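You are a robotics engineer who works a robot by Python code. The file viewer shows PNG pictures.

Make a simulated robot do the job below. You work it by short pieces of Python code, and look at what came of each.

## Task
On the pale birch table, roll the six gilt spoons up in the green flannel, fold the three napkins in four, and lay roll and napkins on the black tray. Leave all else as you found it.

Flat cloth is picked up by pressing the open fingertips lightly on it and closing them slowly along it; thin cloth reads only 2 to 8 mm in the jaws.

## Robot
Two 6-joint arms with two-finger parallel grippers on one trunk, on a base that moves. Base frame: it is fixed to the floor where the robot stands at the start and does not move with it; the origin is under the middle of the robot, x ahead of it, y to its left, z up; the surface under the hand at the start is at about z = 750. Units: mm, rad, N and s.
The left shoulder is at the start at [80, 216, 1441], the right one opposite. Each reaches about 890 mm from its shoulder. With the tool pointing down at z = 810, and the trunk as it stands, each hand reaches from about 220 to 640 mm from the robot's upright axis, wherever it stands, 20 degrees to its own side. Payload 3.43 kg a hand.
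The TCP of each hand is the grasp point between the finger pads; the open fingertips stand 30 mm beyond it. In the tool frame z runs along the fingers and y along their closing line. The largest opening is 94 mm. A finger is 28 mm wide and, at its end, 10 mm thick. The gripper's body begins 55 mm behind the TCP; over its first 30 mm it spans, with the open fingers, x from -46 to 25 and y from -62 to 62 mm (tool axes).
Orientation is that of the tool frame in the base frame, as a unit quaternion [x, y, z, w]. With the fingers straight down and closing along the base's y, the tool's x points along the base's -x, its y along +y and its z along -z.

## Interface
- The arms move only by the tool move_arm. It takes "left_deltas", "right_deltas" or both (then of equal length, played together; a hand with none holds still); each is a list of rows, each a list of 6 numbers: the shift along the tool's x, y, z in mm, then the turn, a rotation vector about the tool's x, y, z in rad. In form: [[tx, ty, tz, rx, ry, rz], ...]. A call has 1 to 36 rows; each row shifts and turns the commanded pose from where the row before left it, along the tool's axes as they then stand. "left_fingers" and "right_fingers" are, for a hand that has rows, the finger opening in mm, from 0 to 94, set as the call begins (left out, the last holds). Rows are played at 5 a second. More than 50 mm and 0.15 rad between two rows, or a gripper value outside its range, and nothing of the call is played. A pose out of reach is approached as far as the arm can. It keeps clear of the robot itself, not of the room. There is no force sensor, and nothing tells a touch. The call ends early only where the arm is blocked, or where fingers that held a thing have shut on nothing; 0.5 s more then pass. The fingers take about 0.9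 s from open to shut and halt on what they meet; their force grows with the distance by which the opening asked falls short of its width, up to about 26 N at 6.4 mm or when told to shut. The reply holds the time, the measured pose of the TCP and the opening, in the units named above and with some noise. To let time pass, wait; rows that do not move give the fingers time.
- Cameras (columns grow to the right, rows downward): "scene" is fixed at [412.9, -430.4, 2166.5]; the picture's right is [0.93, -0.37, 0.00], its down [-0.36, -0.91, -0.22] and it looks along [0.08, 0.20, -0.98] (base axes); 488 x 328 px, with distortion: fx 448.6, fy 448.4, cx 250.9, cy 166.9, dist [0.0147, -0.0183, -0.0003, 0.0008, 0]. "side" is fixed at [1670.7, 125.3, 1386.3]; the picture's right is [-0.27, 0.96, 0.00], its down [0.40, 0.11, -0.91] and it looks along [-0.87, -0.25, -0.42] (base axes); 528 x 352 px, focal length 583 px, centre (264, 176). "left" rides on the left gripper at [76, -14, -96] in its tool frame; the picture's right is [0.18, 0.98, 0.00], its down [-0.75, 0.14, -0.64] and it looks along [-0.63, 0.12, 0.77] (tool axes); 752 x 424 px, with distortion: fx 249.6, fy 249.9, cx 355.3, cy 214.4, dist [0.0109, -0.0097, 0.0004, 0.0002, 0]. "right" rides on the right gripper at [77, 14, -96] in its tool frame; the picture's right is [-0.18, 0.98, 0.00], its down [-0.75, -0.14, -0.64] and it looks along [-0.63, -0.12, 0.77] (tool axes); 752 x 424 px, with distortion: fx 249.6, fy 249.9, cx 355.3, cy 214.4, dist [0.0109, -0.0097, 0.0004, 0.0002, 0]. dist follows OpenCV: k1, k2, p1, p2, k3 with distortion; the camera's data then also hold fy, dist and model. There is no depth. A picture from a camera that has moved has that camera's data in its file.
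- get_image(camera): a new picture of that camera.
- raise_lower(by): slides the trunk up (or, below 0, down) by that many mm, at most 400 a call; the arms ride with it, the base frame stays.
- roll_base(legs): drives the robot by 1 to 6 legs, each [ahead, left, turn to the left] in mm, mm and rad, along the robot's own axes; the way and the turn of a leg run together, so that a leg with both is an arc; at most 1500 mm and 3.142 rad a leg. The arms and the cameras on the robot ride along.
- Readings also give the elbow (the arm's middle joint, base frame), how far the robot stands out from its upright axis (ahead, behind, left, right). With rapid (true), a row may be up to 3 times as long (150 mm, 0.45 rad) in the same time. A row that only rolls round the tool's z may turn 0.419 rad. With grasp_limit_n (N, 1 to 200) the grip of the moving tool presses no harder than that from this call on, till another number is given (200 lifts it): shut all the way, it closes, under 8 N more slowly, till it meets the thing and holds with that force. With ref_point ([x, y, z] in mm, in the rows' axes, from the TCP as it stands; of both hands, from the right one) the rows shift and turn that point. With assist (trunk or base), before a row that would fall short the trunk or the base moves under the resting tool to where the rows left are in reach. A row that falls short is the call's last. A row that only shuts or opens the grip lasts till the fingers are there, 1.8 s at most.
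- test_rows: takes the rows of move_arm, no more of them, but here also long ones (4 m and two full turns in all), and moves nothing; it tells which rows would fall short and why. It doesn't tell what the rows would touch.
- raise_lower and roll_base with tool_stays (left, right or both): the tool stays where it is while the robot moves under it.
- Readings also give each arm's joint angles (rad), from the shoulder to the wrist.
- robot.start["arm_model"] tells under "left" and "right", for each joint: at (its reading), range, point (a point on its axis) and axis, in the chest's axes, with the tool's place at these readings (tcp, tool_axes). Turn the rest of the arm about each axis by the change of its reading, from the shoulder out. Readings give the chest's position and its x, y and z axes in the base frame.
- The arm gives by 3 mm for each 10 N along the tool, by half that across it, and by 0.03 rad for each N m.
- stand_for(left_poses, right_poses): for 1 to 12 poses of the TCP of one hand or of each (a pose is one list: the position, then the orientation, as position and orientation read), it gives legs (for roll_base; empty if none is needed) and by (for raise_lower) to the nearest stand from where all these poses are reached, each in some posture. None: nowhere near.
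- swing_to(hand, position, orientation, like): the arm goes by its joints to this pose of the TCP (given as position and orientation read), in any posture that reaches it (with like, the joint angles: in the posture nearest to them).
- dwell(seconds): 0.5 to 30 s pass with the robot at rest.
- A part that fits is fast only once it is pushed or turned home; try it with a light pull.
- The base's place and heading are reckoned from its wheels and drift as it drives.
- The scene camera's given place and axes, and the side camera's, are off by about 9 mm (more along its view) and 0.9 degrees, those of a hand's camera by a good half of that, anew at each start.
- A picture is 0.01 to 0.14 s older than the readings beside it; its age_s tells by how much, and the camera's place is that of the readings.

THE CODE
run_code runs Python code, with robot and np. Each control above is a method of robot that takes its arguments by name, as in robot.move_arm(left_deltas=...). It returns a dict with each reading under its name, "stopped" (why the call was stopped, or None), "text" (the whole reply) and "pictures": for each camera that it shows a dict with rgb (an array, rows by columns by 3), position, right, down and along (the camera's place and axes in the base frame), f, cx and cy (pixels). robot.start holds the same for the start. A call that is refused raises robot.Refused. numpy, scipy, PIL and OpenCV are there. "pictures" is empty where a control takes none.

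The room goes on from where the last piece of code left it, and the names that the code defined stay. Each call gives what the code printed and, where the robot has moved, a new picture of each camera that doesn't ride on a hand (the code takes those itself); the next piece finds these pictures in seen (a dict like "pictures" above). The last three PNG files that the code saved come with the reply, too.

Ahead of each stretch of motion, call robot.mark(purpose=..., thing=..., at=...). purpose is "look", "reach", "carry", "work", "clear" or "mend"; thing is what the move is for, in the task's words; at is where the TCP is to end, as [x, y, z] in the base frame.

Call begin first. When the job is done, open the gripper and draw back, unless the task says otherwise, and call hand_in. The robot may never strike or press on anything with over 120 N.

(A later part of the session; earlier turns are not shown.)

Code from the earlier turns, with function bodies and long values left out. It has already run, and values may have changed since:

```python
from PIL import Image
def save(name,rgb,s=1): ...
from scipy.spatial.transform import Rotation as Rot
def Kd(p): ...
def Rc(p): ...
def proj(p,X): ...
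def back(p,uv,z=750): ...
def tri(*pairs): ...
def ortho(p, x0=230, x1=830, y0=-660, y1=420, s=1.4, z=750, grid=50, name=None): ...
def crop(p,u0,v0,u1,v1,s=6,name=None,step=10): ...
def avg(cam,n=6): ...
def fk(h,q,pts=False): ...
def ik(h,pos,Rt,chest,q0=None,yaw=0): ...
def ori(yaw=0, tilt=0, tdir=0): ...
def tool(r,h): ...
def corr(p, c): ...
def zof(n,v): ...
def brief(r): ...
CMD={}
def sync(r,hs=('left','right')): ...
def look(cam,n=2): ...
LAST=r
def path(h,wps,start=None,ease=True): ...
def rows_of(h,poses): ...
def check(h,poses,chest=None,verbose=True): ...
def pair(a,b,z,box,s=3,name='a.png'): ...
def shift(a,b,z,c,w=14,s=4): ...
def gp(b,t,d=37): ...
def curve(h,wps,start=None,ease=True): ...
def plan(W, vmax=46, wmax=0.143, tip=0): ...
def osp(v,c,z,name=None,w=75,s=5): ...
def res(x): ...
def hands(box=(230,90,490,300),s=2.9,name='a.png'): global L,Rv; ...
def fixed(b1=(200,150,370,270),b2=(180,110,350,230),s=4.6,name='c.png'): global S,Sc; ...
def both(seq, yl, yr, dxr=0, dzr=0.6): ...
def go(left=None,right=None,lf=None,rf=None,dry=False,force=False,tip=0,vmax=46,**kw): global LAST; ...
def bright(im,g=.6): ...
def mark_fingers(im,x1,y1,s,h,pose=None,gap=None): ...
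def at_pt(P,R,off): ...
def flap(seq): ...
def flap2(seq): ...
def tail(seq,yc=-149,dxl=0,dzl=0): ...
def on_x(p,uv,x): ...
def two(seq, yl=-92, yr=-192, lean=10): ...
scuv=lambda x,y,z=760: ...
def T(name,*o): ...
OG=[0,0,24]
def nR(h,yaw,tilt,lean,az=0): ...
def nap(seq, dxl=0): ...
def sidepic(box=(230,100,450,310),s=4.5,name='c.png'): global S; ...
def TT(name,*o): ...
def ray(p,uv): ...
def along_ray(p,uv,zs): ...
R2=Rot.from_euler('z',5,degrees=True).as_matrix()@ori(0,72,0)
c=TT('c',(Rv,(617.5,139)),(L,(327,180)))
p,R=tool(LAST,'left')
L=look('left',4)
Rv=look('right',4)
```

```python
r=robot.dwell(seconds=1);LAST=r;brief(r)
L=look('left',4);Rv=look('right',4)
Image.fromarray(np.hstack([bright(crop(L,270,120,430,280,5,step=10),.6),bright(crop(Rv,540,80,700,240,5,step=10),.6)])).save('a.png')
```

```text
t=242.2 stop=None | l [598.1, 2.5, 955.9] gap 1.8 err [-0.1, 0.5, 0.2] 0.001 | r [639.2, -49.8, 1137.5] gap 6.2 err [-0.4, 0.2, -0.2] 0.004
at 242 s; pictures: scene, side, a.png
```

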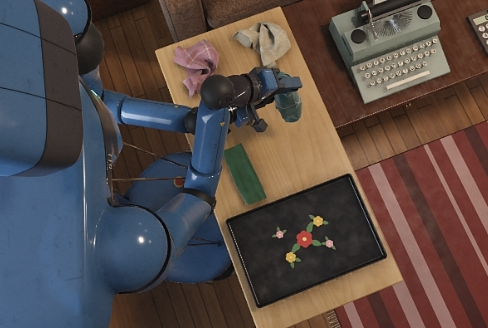

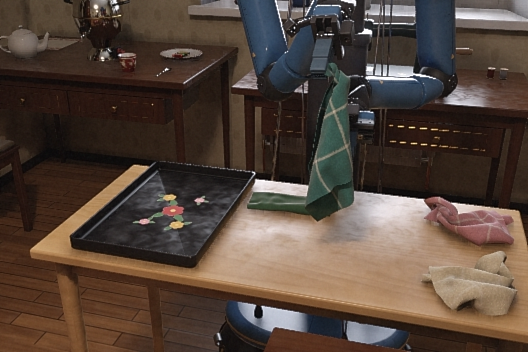

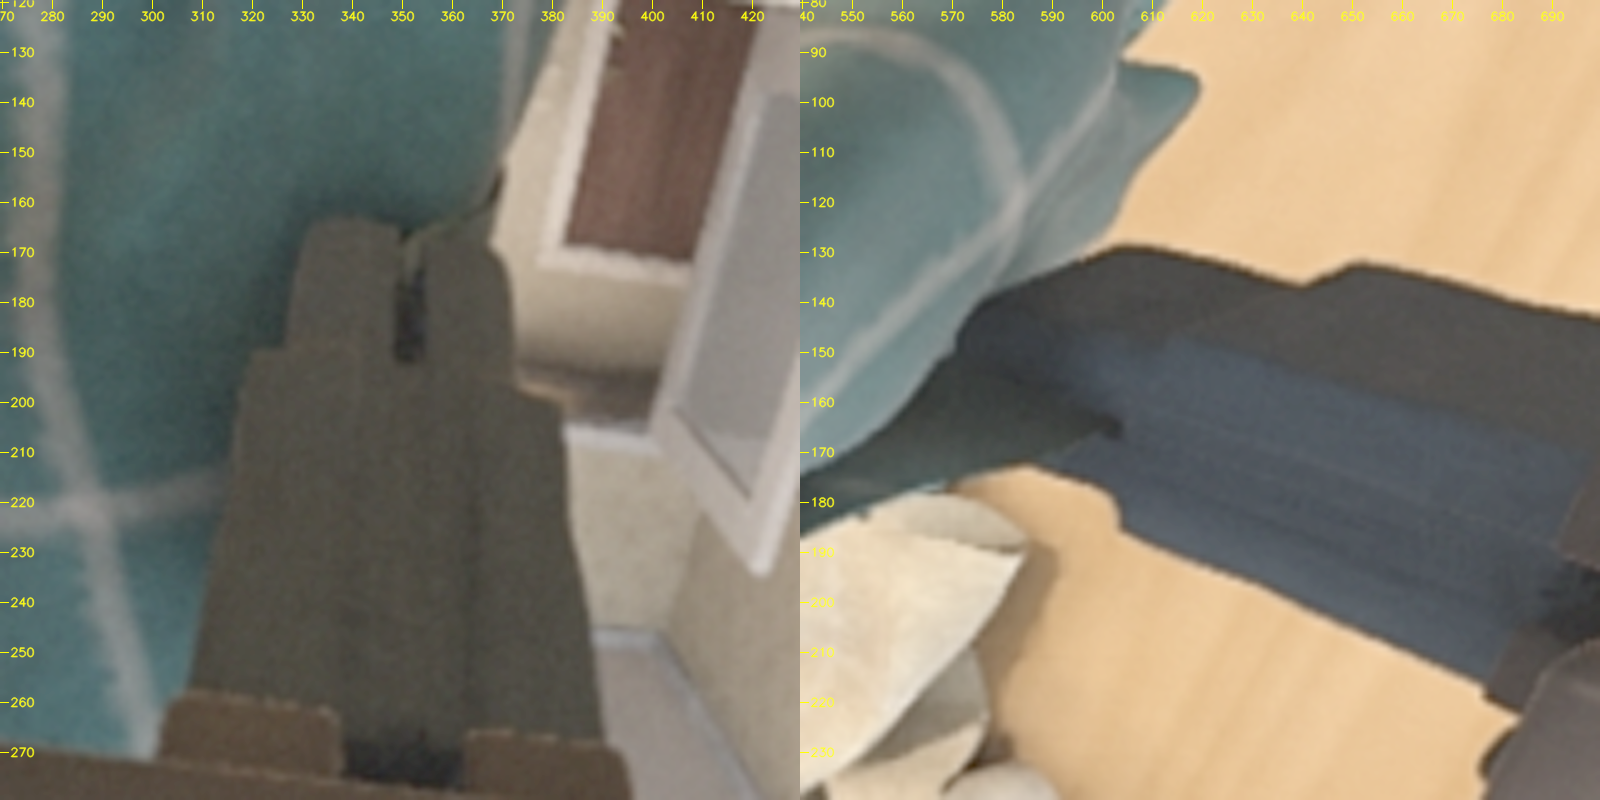

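```python
robot.mark(purpose='work',thing='teal napkin (spread)',at=[625,70,1050])
def P(h,p,R,n): return (at_pt(p,R,OG),R,n)
def LR(p,yaw,t,ln,n,az=0): R=nR('left',yaw,t,ln,az);return (at_pt(p,R,OG),R,n)
def RRt(p,yaw,t,ln,n,az=0): R=nR('right',yaw,t,ln,az);return (at_pt(p,R,OG),R,n)
go(left=[LR([622,40,975],35,62,0,6),LR([635,65,1015],70,52,0,6),LR([645,72,1035],90,45,0,4)],
   right=[RRt([658,-80,1110],88,55,0,6),RRt([652,-112,1065],95,49,0,6),RRt([648,-124,1035],100,45,0,4)])
hands(box=(150,0,600,330),s=1.7,name='a.png');sidepic((230,70,450,290),4.5)
```

```text
left rows 17 max step 10 turn 0.135 ik err 0.1 margin 0.08 dq 0.25 elbow z 977 [-0.14 -0.03  2.48 -0.1  -1.66 -1.48]
right rows 17 max step 10 turn 0.034 ik err 0.1 margin 0.28 dq 0.02 elbow z 987 [-0.66  0.13  2.27 -0.46 -1.72 -1.31]
t=245.9 stop=None | l [627.8, 71.6, 1052.2] gap 1.8 err [-0.2, -0.4, 0.2] 0.006 | r [631.5, -124.2, 1051.8] gap 6.2 err [0.5, -0.2, -0.2] 0.005
at 247 s; pictures: scene, side, a.png, c.png
```

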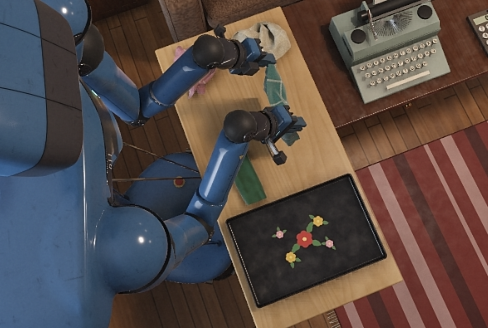

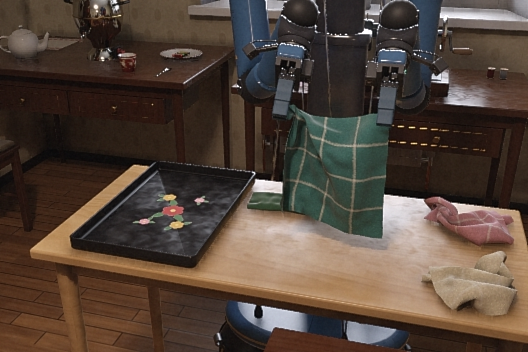

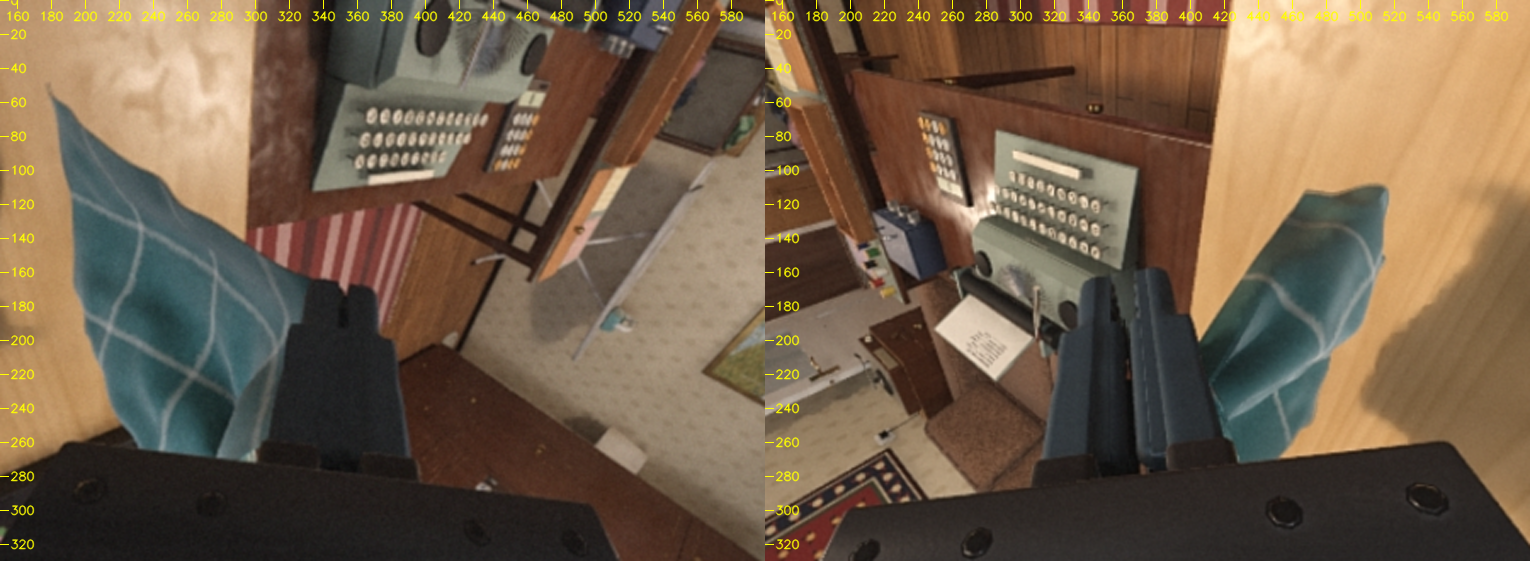

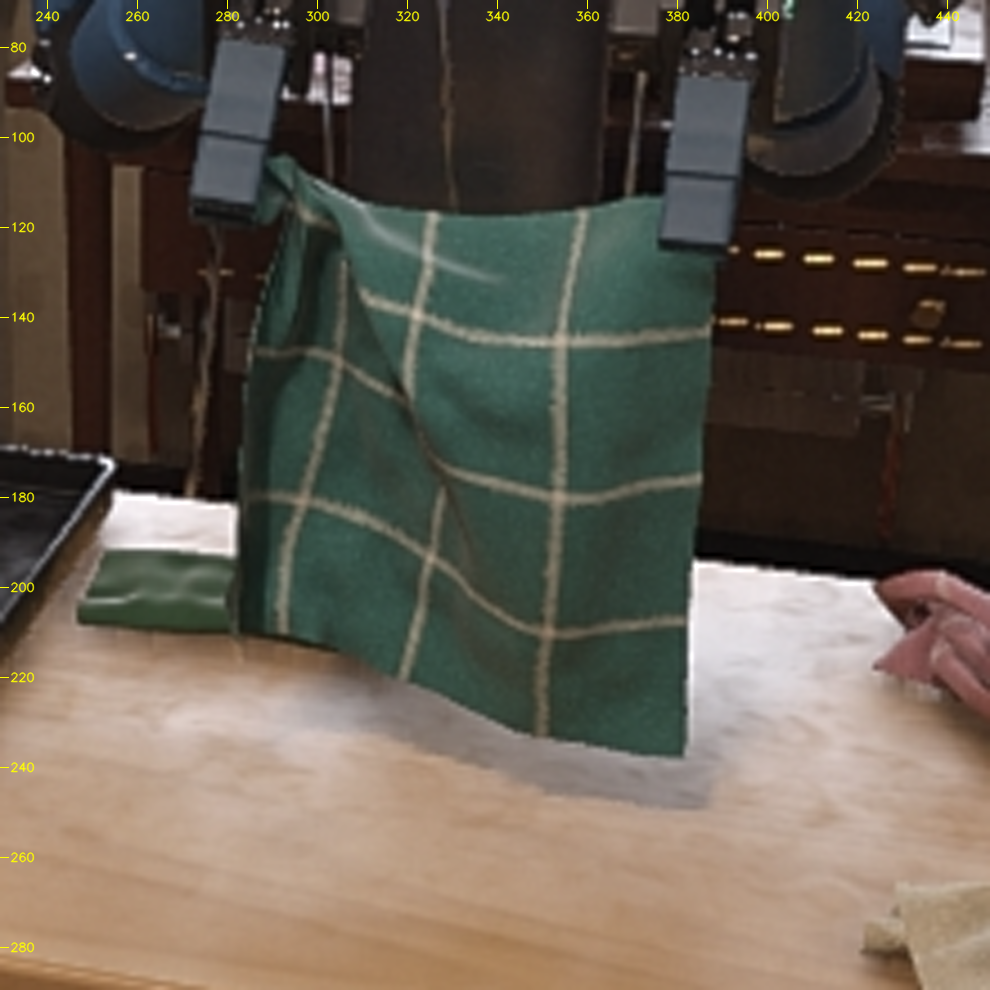

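```python
S=look('side',16);Sc=look('scene',12);Rv=look('right',8)
Image.fromarray(np.hstack([bright(crop(S,270,90,335,165,11,step=10),.6),bright(crop(Sc,255,55,320,130,11,step=10),.6)])).save('a.png')
Image.fromarray(bright(crop(Rv,380,95,540,280,5,step=10),.6)).save('b.png')
print(on_x(S,(381.5,237.5),650),on_x(S,(387,142),655),on_x(S,(384.5,176),653),on_x(S,(382,207),650),on_x(S,(359,116),645),on_x(S,(325,117),645))
```

```text
[650.          88.31519426 799.31107699] [ 655.           81.85202413 1003.66997748] [653.          83.02460905 934.31775131] [650.          83.68425293 866.94507843] [ 645.           26.57858665 1045.4468784 ] [ 645.          -36.43434058 1037.72748814]
at 247 s; pictures: a.png, b.png
```

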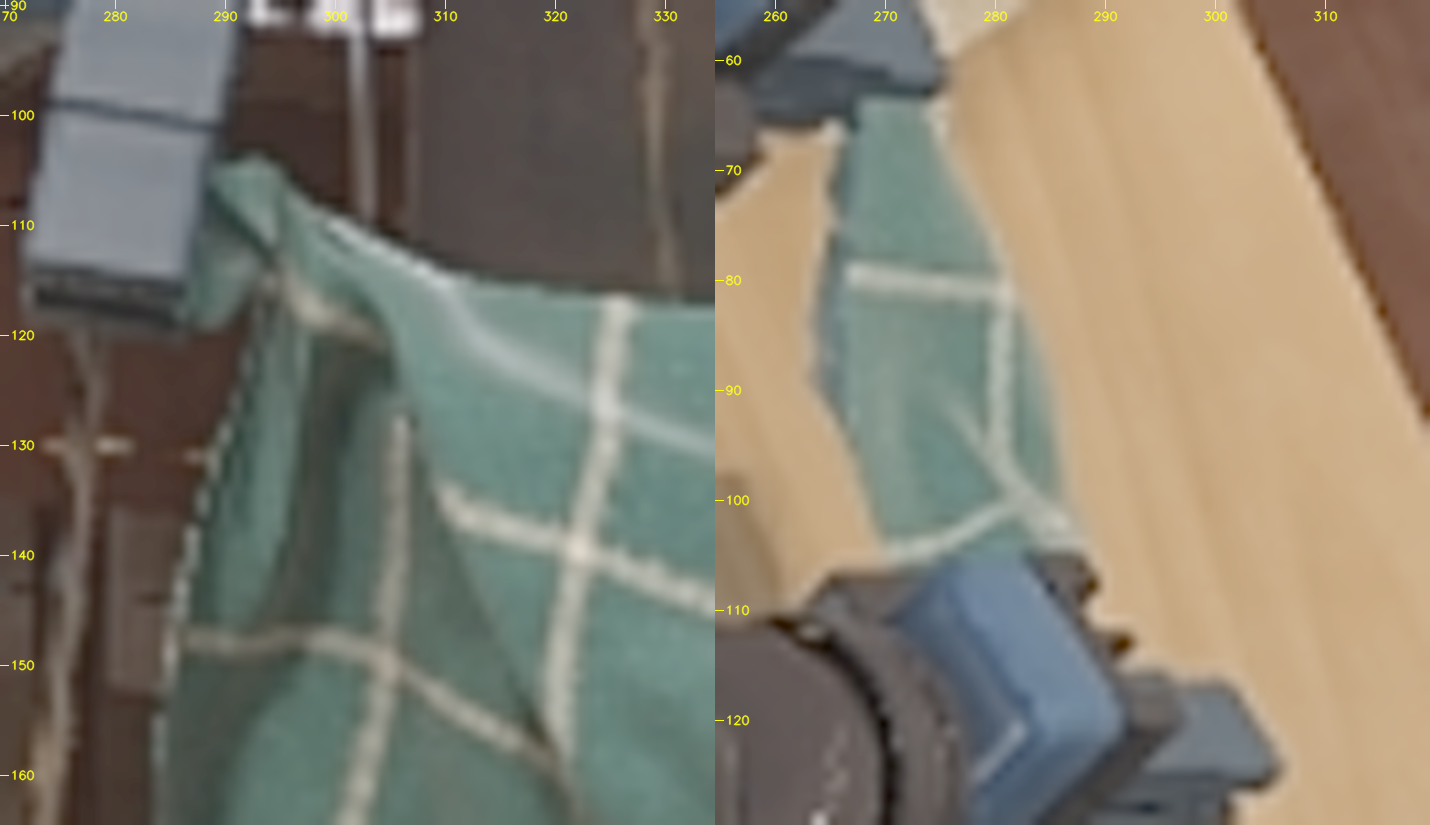

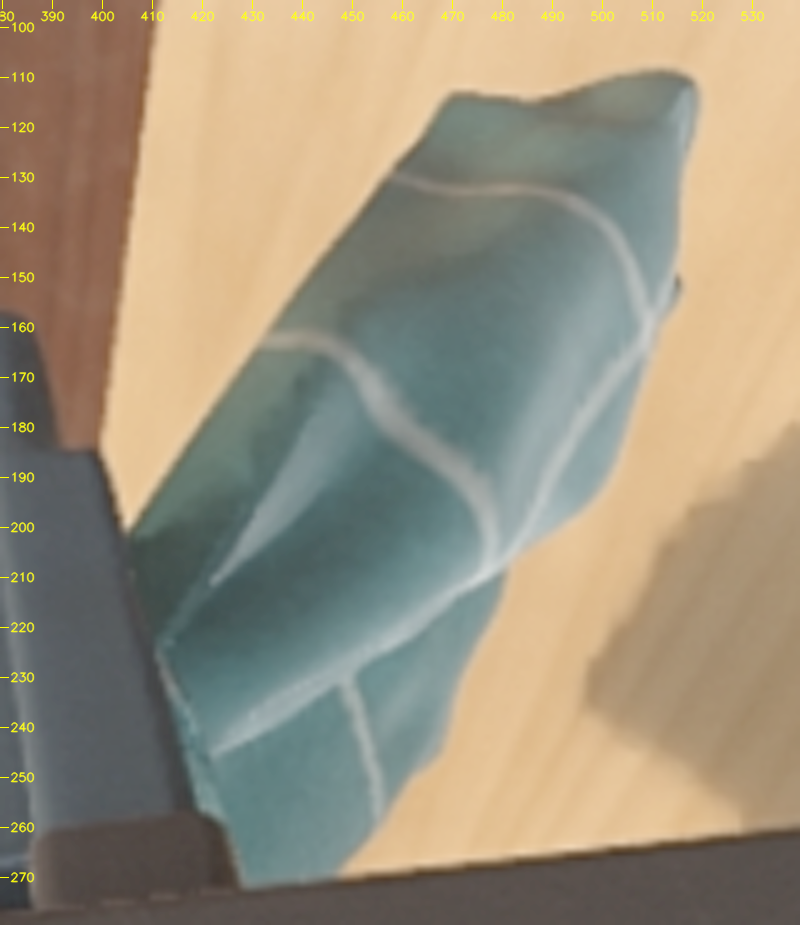

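```python
robot.mark(purpose='mend',thing='teal napkin (untwist the corner)',at=[560,-110,960])
go(left=[LR([650,45,1085],75,52,0,4),LR([655,20,1130],55,58,0,5)],right=[RRt([645,-115,1000],98,46,0,4),RRt([640,-85,975],95,47,0,5)])
go(rf=60,grasp_limit_n=12)
go(right=[RRt([600,-125,970],80,52,0,3),RRt([560,-130,950],40,60,0,6)])
robot.dwell(seconds=1)
L=look('left',4);Rv=look('right',4);sidepic((260,40,420,270),4.5)
Image.fromarray(np.vstack([L['rgb'],Rv['rgb']])).resize((1128,1272)).save('a.png')
```

```text
left rows 9 max step 18 turn 0.096 ik err 5.1 margin 0.00 dq 0.10 elbow z 978 [-0.36  0.1   2.57 -0.3  -1.69 -0.8 ]
right rows 9 max step 12 turn 0.015 ik err 0.2 margin 0.30 dq 0.04 elbow z 981 [-0.78  0.06  2.11 -0.54 -1.53 -1.04]
9 rows: left hand would fall short: row 7 (row 7: joint 3 at its end (1 is at the shoulder); short by 12.0 mm and 0.087 rad; the last pose is in reach with the trunk moved by 50.0 mm; with assist the robot looks for a place from which the rows are in reach)
Traceback (most recent call last):
  File "code102", line 2, in <module>
    go(left=[LR([650,45,1085],75,52,0,4),LR([655,20,1130],55,58,0,5)],right=[RRt([645,-115,1000],98,46,0,4),RRt([640,-85,975],95,47,0,5)])
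    ~~^^^^^^^^^^^^^^^^^^^^^^^^^^^^^^^^^^^^^^^^^^^^^^^^^^^^^^^^^^^^^^^^^^^^^^^^^^^^^^^^^^^^^^^^^^^^^^^^^^^^^^^^^^^^^^^^^^^^^^^^^^^^^^^^^^^^
  File "code27", line 18, in go
    if not ok and not force: raise Exception('not in reach; nothing moved')
                             ^^^^^^^^^^^^^^^^^^^^^^^^^^^^^^^^^^^^^^^^^^^^^^
Exception: not in reach; nothing moved
at 247 s; pictures: scene, side
```

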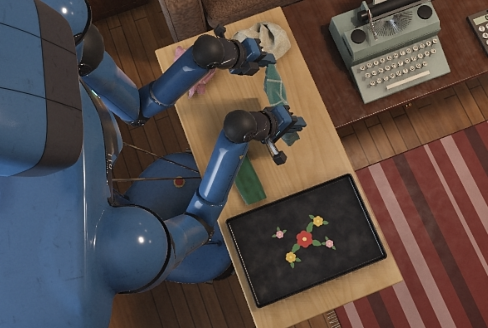

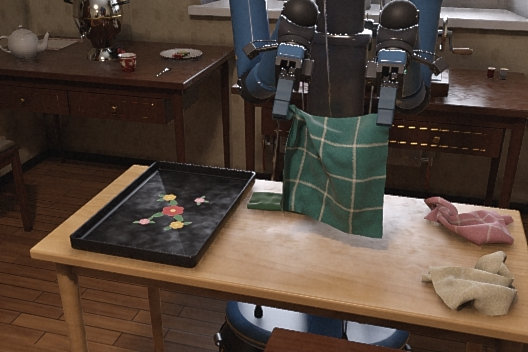

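```python
go(left=[LR([662,45,1080],108,56,0,4),LR([678,10,1125],128,67,0,5)],right=[RRt([645,-115,1000],98,46,0,4),RRt([640,-85,975],95,47,0,5)])
go(rf=60,grasp_limit_n=12)
go(right=[RRt([600,-125,970],80,52,0,3),RRt([560,-130,950],40,60,0,6)])
robot.dwell(seconds=1)
L=look('left',4);Rv=look('right',4);sidepic((260,40,420,270),4.5)
Image.fromarray(np.vstack([L['rgb'],Rv['rgb']])).resize((1128,1272)).save('a.png')
```

```text
left rows 9 max step 17 turn 0.121 ik err 0.1 margin 0.05 dq 0.08 elbow z 977 [-0.39  0.01  2.5  -0.36 -1.39 -2.01]
right rows 9 max step 12 turn 0.015 ik err 0.2 margin 0.30 dq 0.04 elbow z 981 [-0.78  0.06  2.11 -0.54 -1.53 -1.04]
t=248.9 stop=None | l [655.7, 10.1, 1134.7] gap 1.8 err [-0.2, 0.1, 0.3] 0.004 | r [622.4, -85.3, 991.8] gap 6.2 err [-0.0, -0.3, 0.4] 0.002
t=249.9 stop=None | l [655.8, 10.4, 1134.7] gap 1.8 err [-0.1, 0.4, 0.3] 0.006 | r [622.9, -85.3, 991.9] gap 60.2 err [0.5, -0.3, 0.5] 0.002
right rows 10 max step 24 turn 0.131 ik err 0.1 margin 0.29 dq 0.18 elbow z 977 [-0.97 -0.31  2.25 -0.84 -1.29  0.23]
t=252.5 stop=None | l [655.7, 10.1, 1134.6] gap 1.8 err [-0.2, 0.1, 0.2] 0.006 | r [539.0, -130.1, 962.3] gap 60.2 err [-0.2, -0.1, 0.3] 0.006
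at 254 s; pictures: scene, side, c.png, a.png
```

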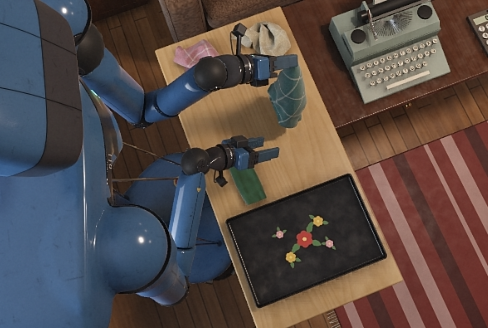

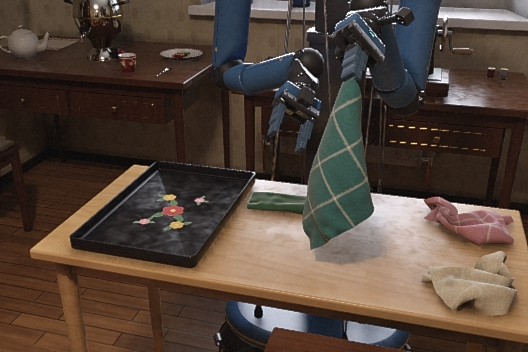

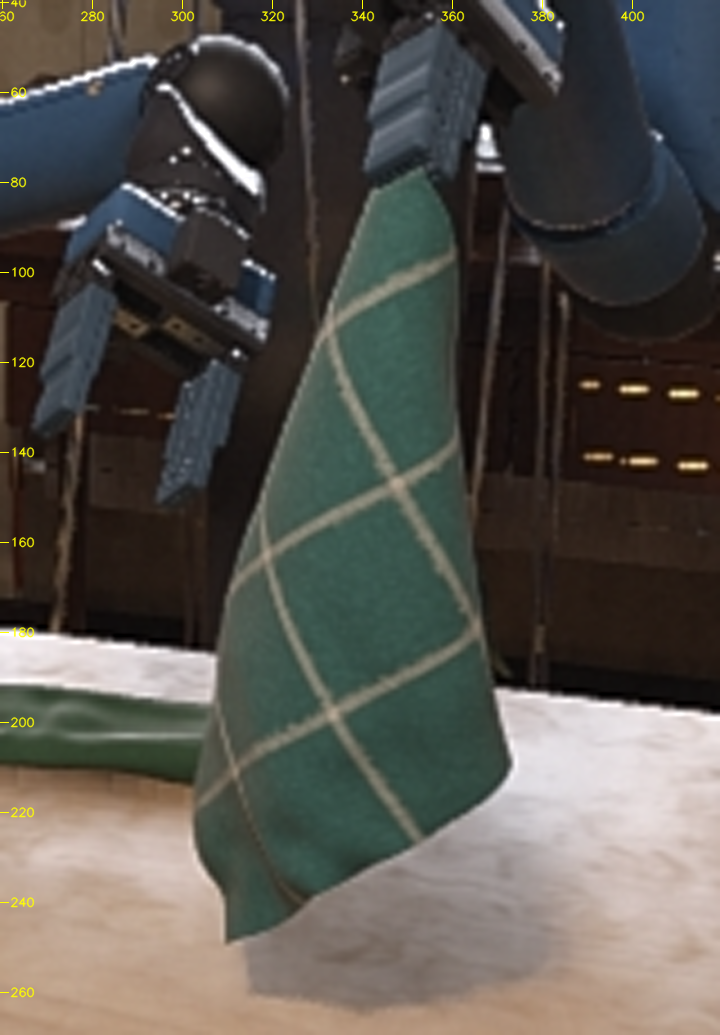

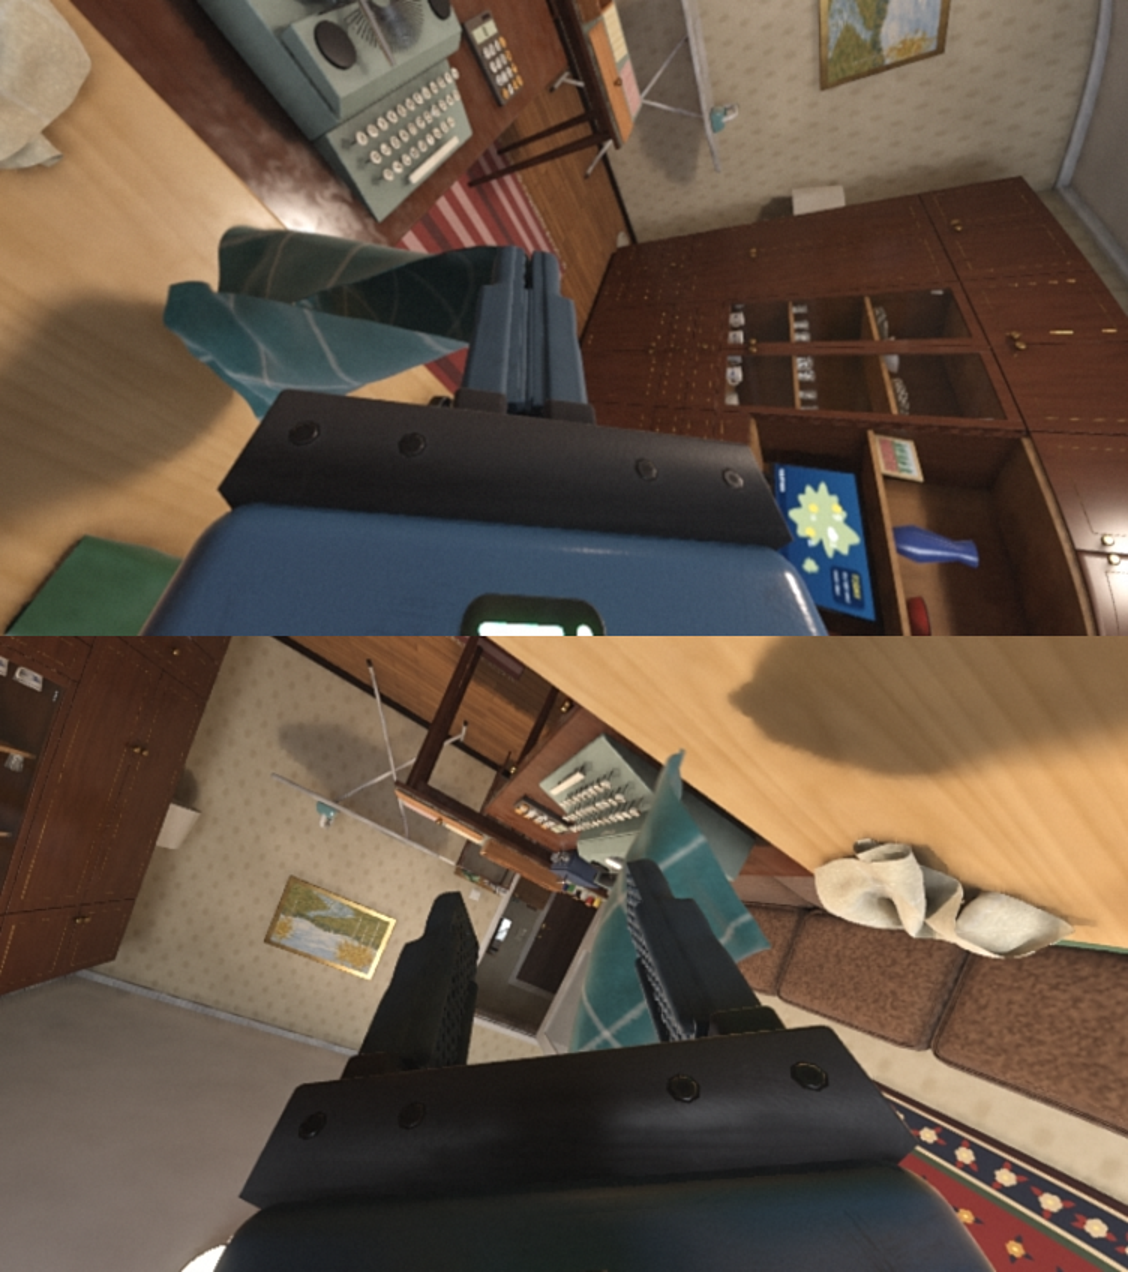

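```python
L=look('left',16);Rv=look('right',8);Sc=look('scene',8)
Image.fromarray(bright(crop(L,100,135,330,285,6.5,step=10),.55)).save('a.png')
Image.fromarray(np.hstack([bright(crop(Rv,360,60,530,290,4,step=10),.6),bright(crop(Sc,255,50,325,142,10,step=10),.7)])).save('b.png')
```

```text
at 255 s; pictures: a.png, b.png
```

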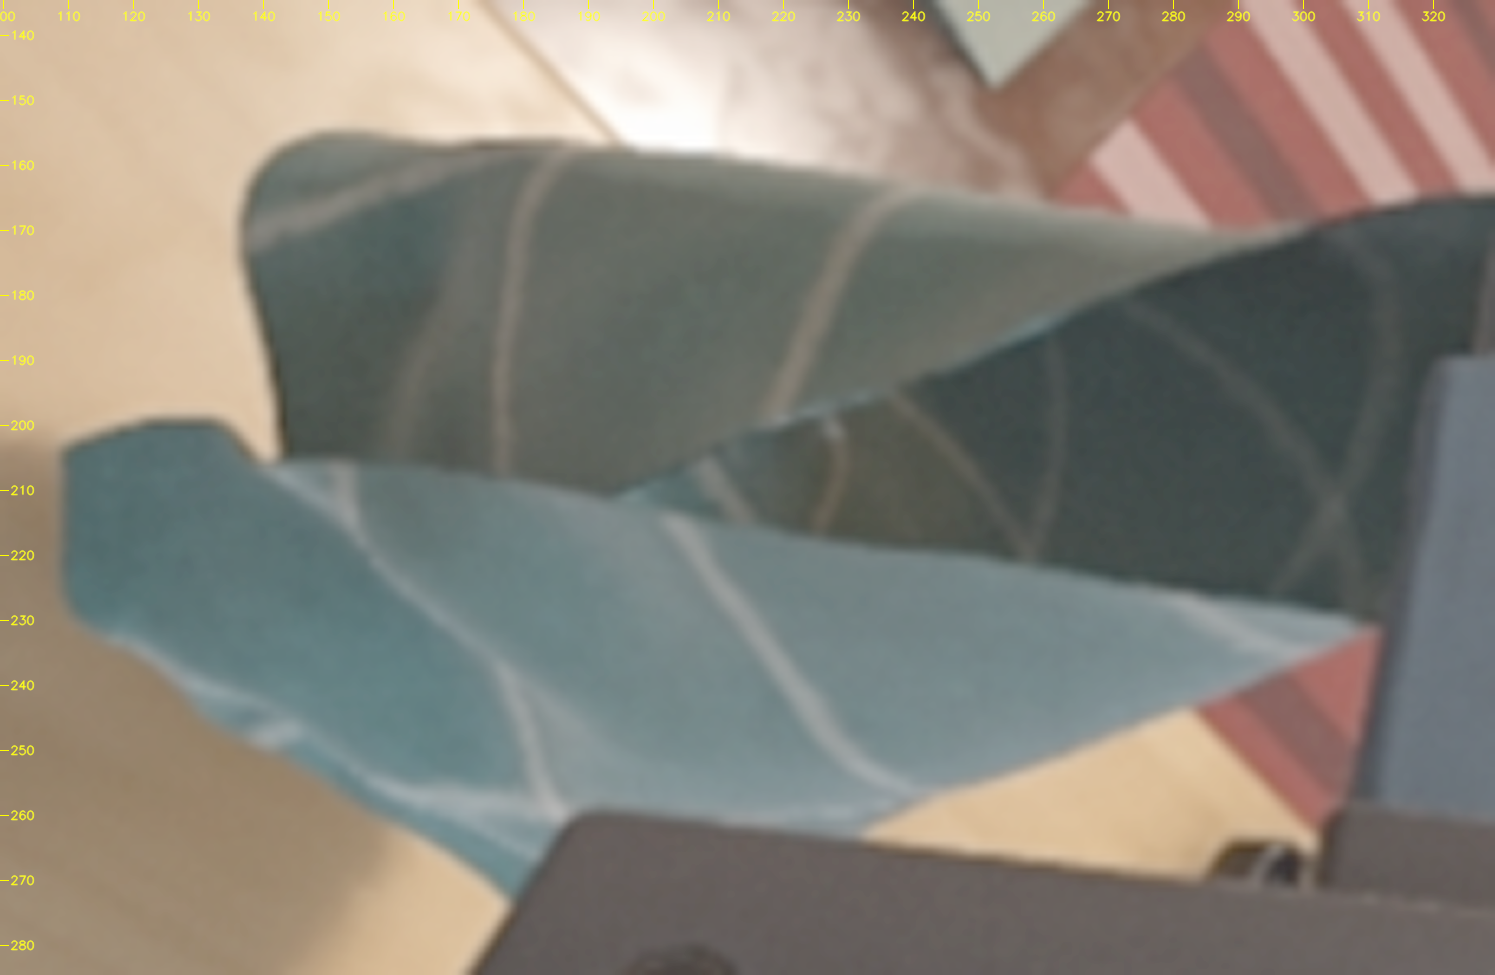

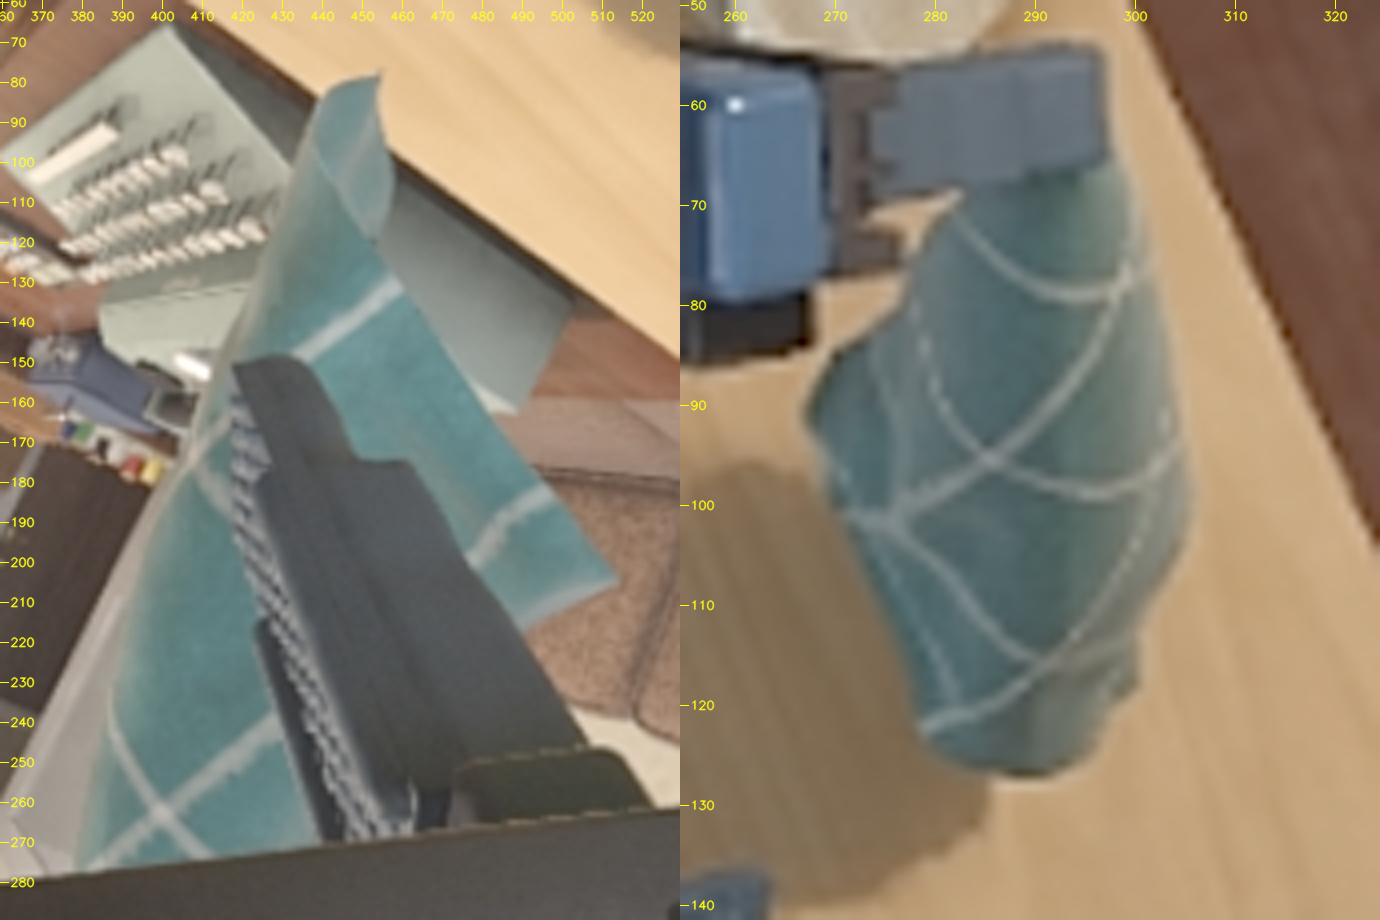

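```python
G=CMD['left'][0]+CMD['left'][1]@np.array([0,0,24.]);print(G)
for uv in [(110,229),(109,204),(133,200),(141,249),(152,206)]:
    for uv2 in [(513.5,205),(496,182),(458,130),(490,217)]:
        r=tri((L,uv),(Rv,uv2));e=max(np.abs(r[1][0]).max(),np.abs(r[1][1]).max())
        if e<4: print(uv,uv2,r[0].round(0),e,np.linalg.norm(r[0]-G).round(),proj(Sc,r[0]).round(),proj(S,r[0]).round())
TT('bottom',(Rv,(454,77)),(S,(309.5,249)),(Sc,(300,118)))
```

```text
[ 678.   10. 1125.]
(110, 229) (513.5, 205) [625.  44. 901.] 0.6 233.0 [266.  91.] [364. 183.]
(109, 204) (513.5, 205) [641.  61. 897.] 0.7 236.0 [269.  85.] [372. 190.]
(133, 200) (496, 182) [663.  48. 878.] 2.3 250.0 [277.  89.] [363. 202.]
(133, 200) (490, 217) [652.  53. 918.] 1.3 213.0 [274.  83.] [368. 182.]
(141, 249) (496, 182) [626.  12. 890.] 0.1 240.0 [271. 102.] [348. 187.]
(141, 249) (490, 217) [621.  20. 924.] 0.8 209.0 [268.  96.] [353. 171.]
bottom [710.8 -40.5 787.5] res [1.5, 2.0, 0.8] d 343.0
at 255 s; pictures: none, as the robot has not moved
```

```python
robot.mark(purpose='reach',thing='teal napkin (second corner)',at=[540,-20,915])
R1=ori(0,62,0)
for yw,az in [(176,20),(170,25),(165,25)]:
    try: go(left=[LR([685,50,1125],yw,68,0,9,az)],right=[([535,-10,915],R1,9)],dry=True)
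    except Exception as e: print(e)
```

```text
left rows 9 max step 6 turn 0.128 ik err 0.2 margin 0.07 dq 0.10 elbow z 979 [-0.47  0.08  2.41 -0.75 -1.48 -2.61]
right rows 9 max step 21 turn 0.116 ik err 0.0 margin 0.33 dq 0.16 elbow z 977 [-1.19 -0.05  1.84 -1.   -1.36  1.19]
9 rows: right hand would fall short: row 5, 6, 7, 8, 9 (row 5: the arm would meet the robot's body; short by 17.0 mm and 0.087 rad; no clear posture reaches the last pose from here; it does with the base 0.0 mm ahead and 100.0 to the left; it does with the tool turned by [0.175, 0.367, 0.332] rad about the base axes; with assist the robot looks for a place from which the rows are in reach)
left rows 9 max step 5 turn 0.115 ik err 0.0 margin 0.07 dq 0.08 elbow z 979 [-0.51  0.11  2.36 -0.85 -1.53 -2.44]
right rows 9 max step 21 turn 0.116 ik err 0.0 margin 0.33 dq 0.16 elbow z 977 [-1.19 -0.05  1.84 -1.   -1.36  1.19]
9 rows: right hand would fall short: row 5, 6, 7, 8, 9 (row 5: the arm would meet the robot's body; short by 17.0 mm and 0.087 rad; no clear posture reaches the last pose from here; it does with the base 0.0 mm ahead and 100.0 to the left; it does with the tool turned by [0.175, 0.367, 0.332] rad about the base axes; with assist the robot looks for a place from which the rows are in reach)
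left rows 9 max step 5 turn 0.103 ik err 0.0 margin 0.07 dq 0.08 elbow z 979 [-0.51  0.11  2.36 -0.85 -1.53 -2.35]
right rows 9 max step 21 turn 0.116 ik err 0.0 margin 0.33 dq 0.16 elbow z 977 [-1.19 -0.05  1.84 -1.   -1.36  1.19]
9 rows: right hand would fall short: row 5, 6, 7, 8, 9 (row 5: the arm would meet the robot's body; short by 17.0 mm and 0.087 rad; no clear posture reaches the last pose from here; it does with the base 0.0 mm ahead and 100.0 to the left; it does with the tool turned by [0.175, 0.367, 0.332] rad about the base axes; with assist the robot looks for a place from which the rows are in reach)
at 255 s; pictures: scene, side
```

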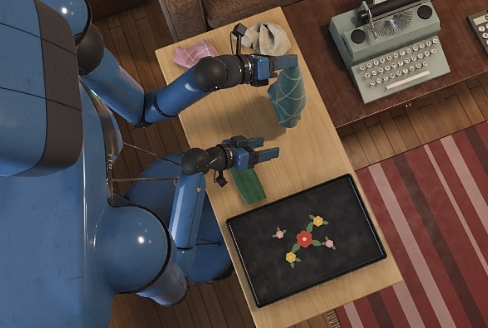

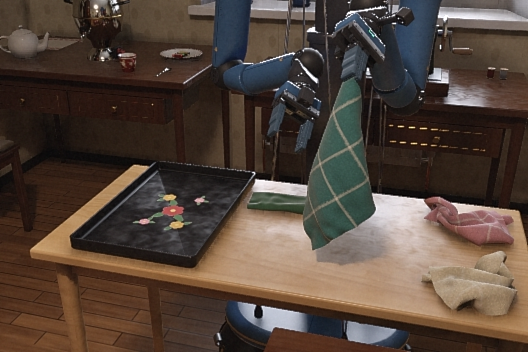

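```python
go(left=[LR([735,-25,1125],180,68,0,9,18)],right=[([580,-75,915],R1,9)],rf=70)
robot.dwell(seconds=1)
L=look('left',6);Rv=look('right',6);sidepic((240,40,400,290),4.2)
Image.fromarray(np.hstack([bright(crop(L,200,120,450,340,3.2,step=20),.6),bright(crop(Rv,260,60,510,280,3.2,step=20),.6)])).save('a.png')
```

```text
left rows 9 max step 12 turn 0.139 ik err 0.1 margin 0.07 dq 0.10 elbow z 979 [-0.58  0.25  2.17 -0.81 -1.46 -2.59]
right rows 9 max step 14 turn 0.116 ik err 0.2 margin 0.33 dq 0.14 elbow z 977 [-0.97 -0.15  1.94 -0.91 -1.18  1.06]
9 rows: left hand would fall short: row 8 (row 8: the arm would meet the other arm; short by 4.0 mm and 0.052 rad; another posture of the arm reaches the last pose; with assist the robot looks for a place from which the rows are in reach)
right hand would fall short: row 8 (row 8: the arm would meet the other arm; short by 8.0 mm and 0.07 rad; another posture of the arm reaches the last pose; with assist the robot looks for a place from which the rows are in reach)
Traceback (most recent call last):
  File "code107", line 1, in <module>
    go(left=[LR([735,-25,1125],180,68,0,9,18)],right=[([580,-75,915],R1,9)],rf=70)
    ~~^^^^^^^^^^^^^^^^^^^^^^^^^^^^^^^^^^^^^^^^^^^^^^^^^^^^^^^^^^^^^^^^^^^^^^^^^^^^
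  File "code27", line 18, in go
    if not ok and not force: raise Exception('not in reach; nothing moved')
                             ^^^^^^^^^^^^^^^^^^^^^^^^^^^^^^^^^^^^^^^^^^^^^^
Exception: not in reach; nothing moved
at 255 s; pictures: scene, side
```

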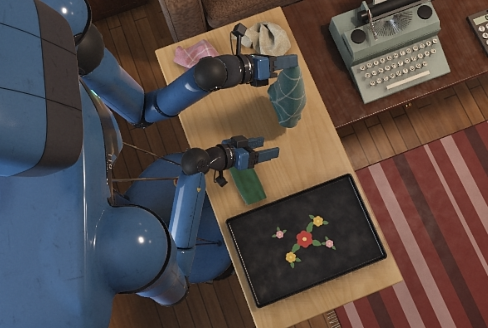

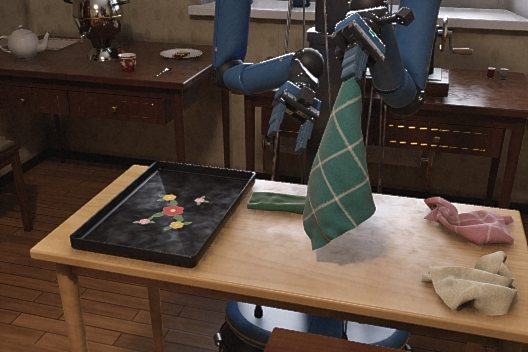

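```python
R2=ori(0,70,0)
for p,az in [([700,-130,1125],15),([700,-110,1125],20),([700,-130,1125],5)]:
    print(p,az)
    try: go(left=[LR(p,180,68,0,10,az),(None,None,4)],right=[([555,p[1]-35,915],R1,10),([625,p[1],905],R2,4)],dry=True)
    except Exception as e: print(e)
```

```text
[700, -130, 1125] 15
left rows 14 max step 22 turn 0.124 ik err 0.1 margin 0.07 dq 0.09 elbow z 979 [-0.83  0.32  2.06 -0.97 -1.54 -2.48]
right rows 14 max step 27 turn 0.095 ik err 0.2 margin 0.32 dq 0.11 elbow z 979 [-0.76 -0.21  1.88 -1.01 -0.88  1.11]
14 rows: every row is in reach
[700, -110, 1125] 20
left rows 14 max step 19 turn 0.123 ik err 0.1 margin 0.07 dq 0.10 elbow z 979 [-0.82  0.32  2.05 -1.02 -1.58 -2.45]
right rows 14 max step 27 turn 0.095 ik err 0.2 margin 0.32 dq 0.11 elbow z 977 [-0.81 -0.17  1.85 -1.03 -0.92  1.13]
14 rows: every row is in reach
[700, -130, 1125] 5
left rows 14 max step 21 turn 0.130 ik err 0.1 margin 0.07 dq 0.09 elbow z 979 [-0.78  0.25  2.16 -0.79 -1.45 -2.61]
right rows 14 max step 27 turn 0.095 ik err 0.2 margin 0.32 dq 0.11 elbow z 979 [-0.76 -0.21  1.88 -1.01 -0.88  1.11]
14 rows: every row is in reach
at 255 s; pictures: scene, side
```

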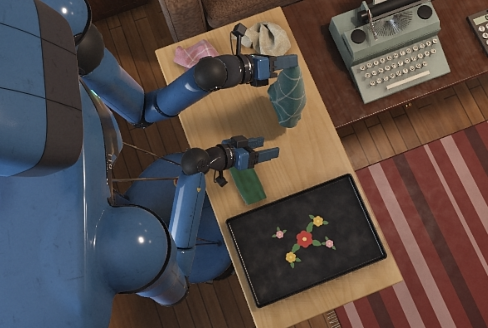

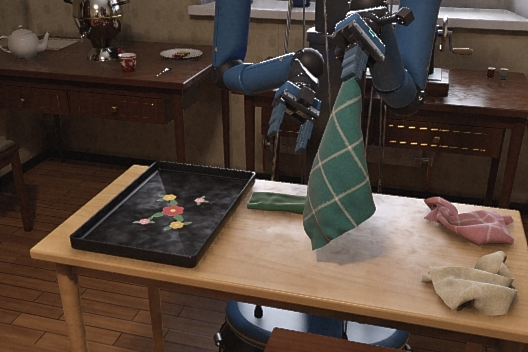

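```python
go(left=[LR([700,-110,1125],190,68,0,11,20)],right=[([545,-145,915],R1,11)],rf=70)
robot.dwell(seconds=1)
L=look('left',6);Rv=look('right',6);sidepic((200,40,360,290),4.2)
Image.fromarray(np.hstack([bright(crop(L,200,120,450,340,3.2,step=20),.6),bright(crop(Rv,260,60,510,280,3.2,step=20),.6)])).save('a.png')
```

```text
left rows 11 max step 18 turn 0.136 ik err 0.1 margin 0.07 dq 0.09 elbow z 979 [-0.82  0.32  2.05 -1.02 -1.58 -2.62]
right rows 11 max step 7 turn 0.095 ik err 0.2 margin 0.32 dq 0.11 elbow z 984 [-0.92 -0.37  2.12 -0.9  -1.12  1.06]
t=257.2 stop=None | l [679.2, -117.4, 1133.9] gap 1.8 err [0.1, 0.2, -0.1] 0.005 | r [544.9, -145.3, 915.1] gap 70.2 err [-0.1, -0.3, 0.1] 0.006
at 259 s; pictures: scene, side, c.png, a.png
```

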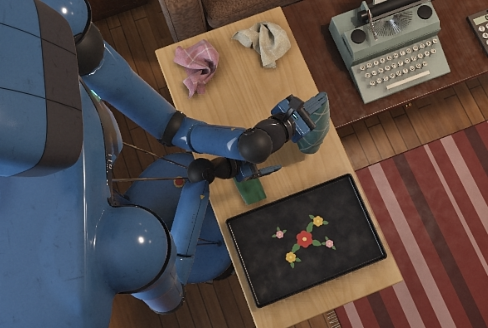

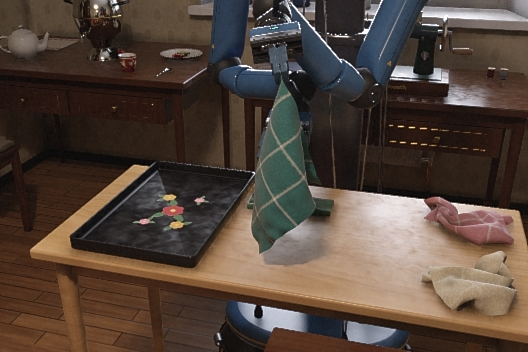

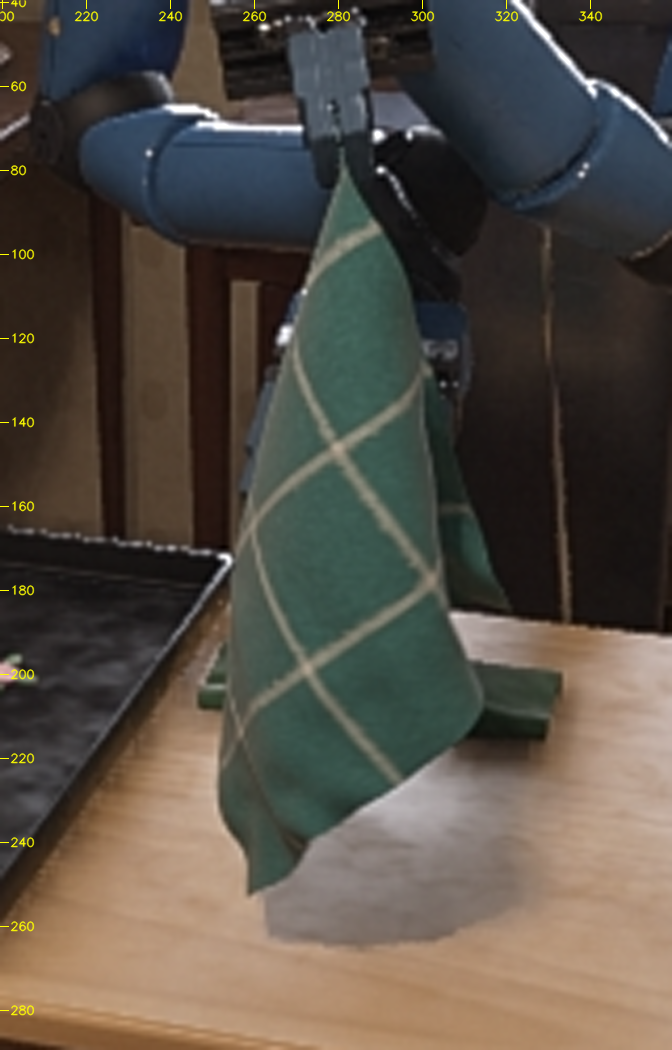

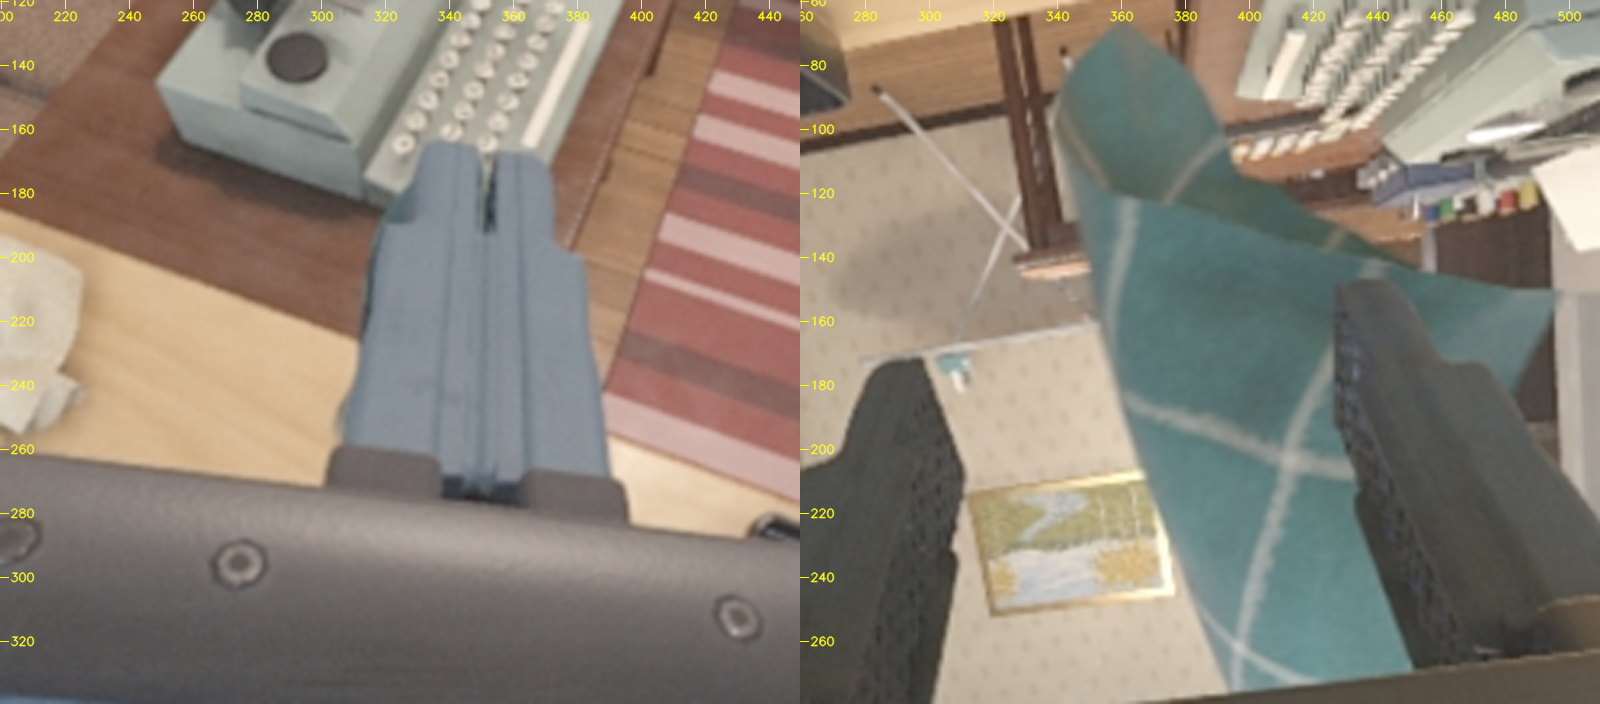

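```python
G=CMD['left'][0]+CMD['left'][1]@np.array([0,0,24.])
Sc=look('scene',8);S=look('side',8);Rv=look('right',8)
c=TT('c',(Rv,(496,151)),(S,(321.5,184.5)))
Image.fromarray(np.hstack([bright(crop(Sc,275,80,345,165,9,step=10),.7),bright(crop(S,280,115,340,200,9,step=10),.7)])).save('a.png')
print(proj(Sc,c))
for uv in [(440,141),(363,121)]:
    print([(x,on_x(Rv,uv,x).round(0),np.linalg.norm(on_x(Rv,uv,x)-c).round()) for x in (620,635,650,665,680)])
```

```text
c [649.8 -36.2 900. ] res [0.4, 0.1] d 242.0
[284.08125959 112.27011672]
[(620, array([620., -88., 886.]), np.float64(61.0)), (635, array([635., -84., 885.]), np.float64(53.0)), (650, array([650., -81., 885.]), np.float64(47.0)), (665, array([665., -77., 884.]), np.float64(46.0)), (680, array([680., -73., 883.]), np.float64(51.0))]
[(620, array([ 620., -142.,  862.]), np.float64(116.0)), (635, array([ 635., -143.,  860.]), np.float64(115.0)), (650, array([ 650., -143.,  857.]), np.float64(115.0)), (665, array([ 665., -144.,  855.]), np.float64(117.0)), (680, array([ 680., -144.,  853.]), np.float64(121.0))]
at 261 s; pictures: a.png
```

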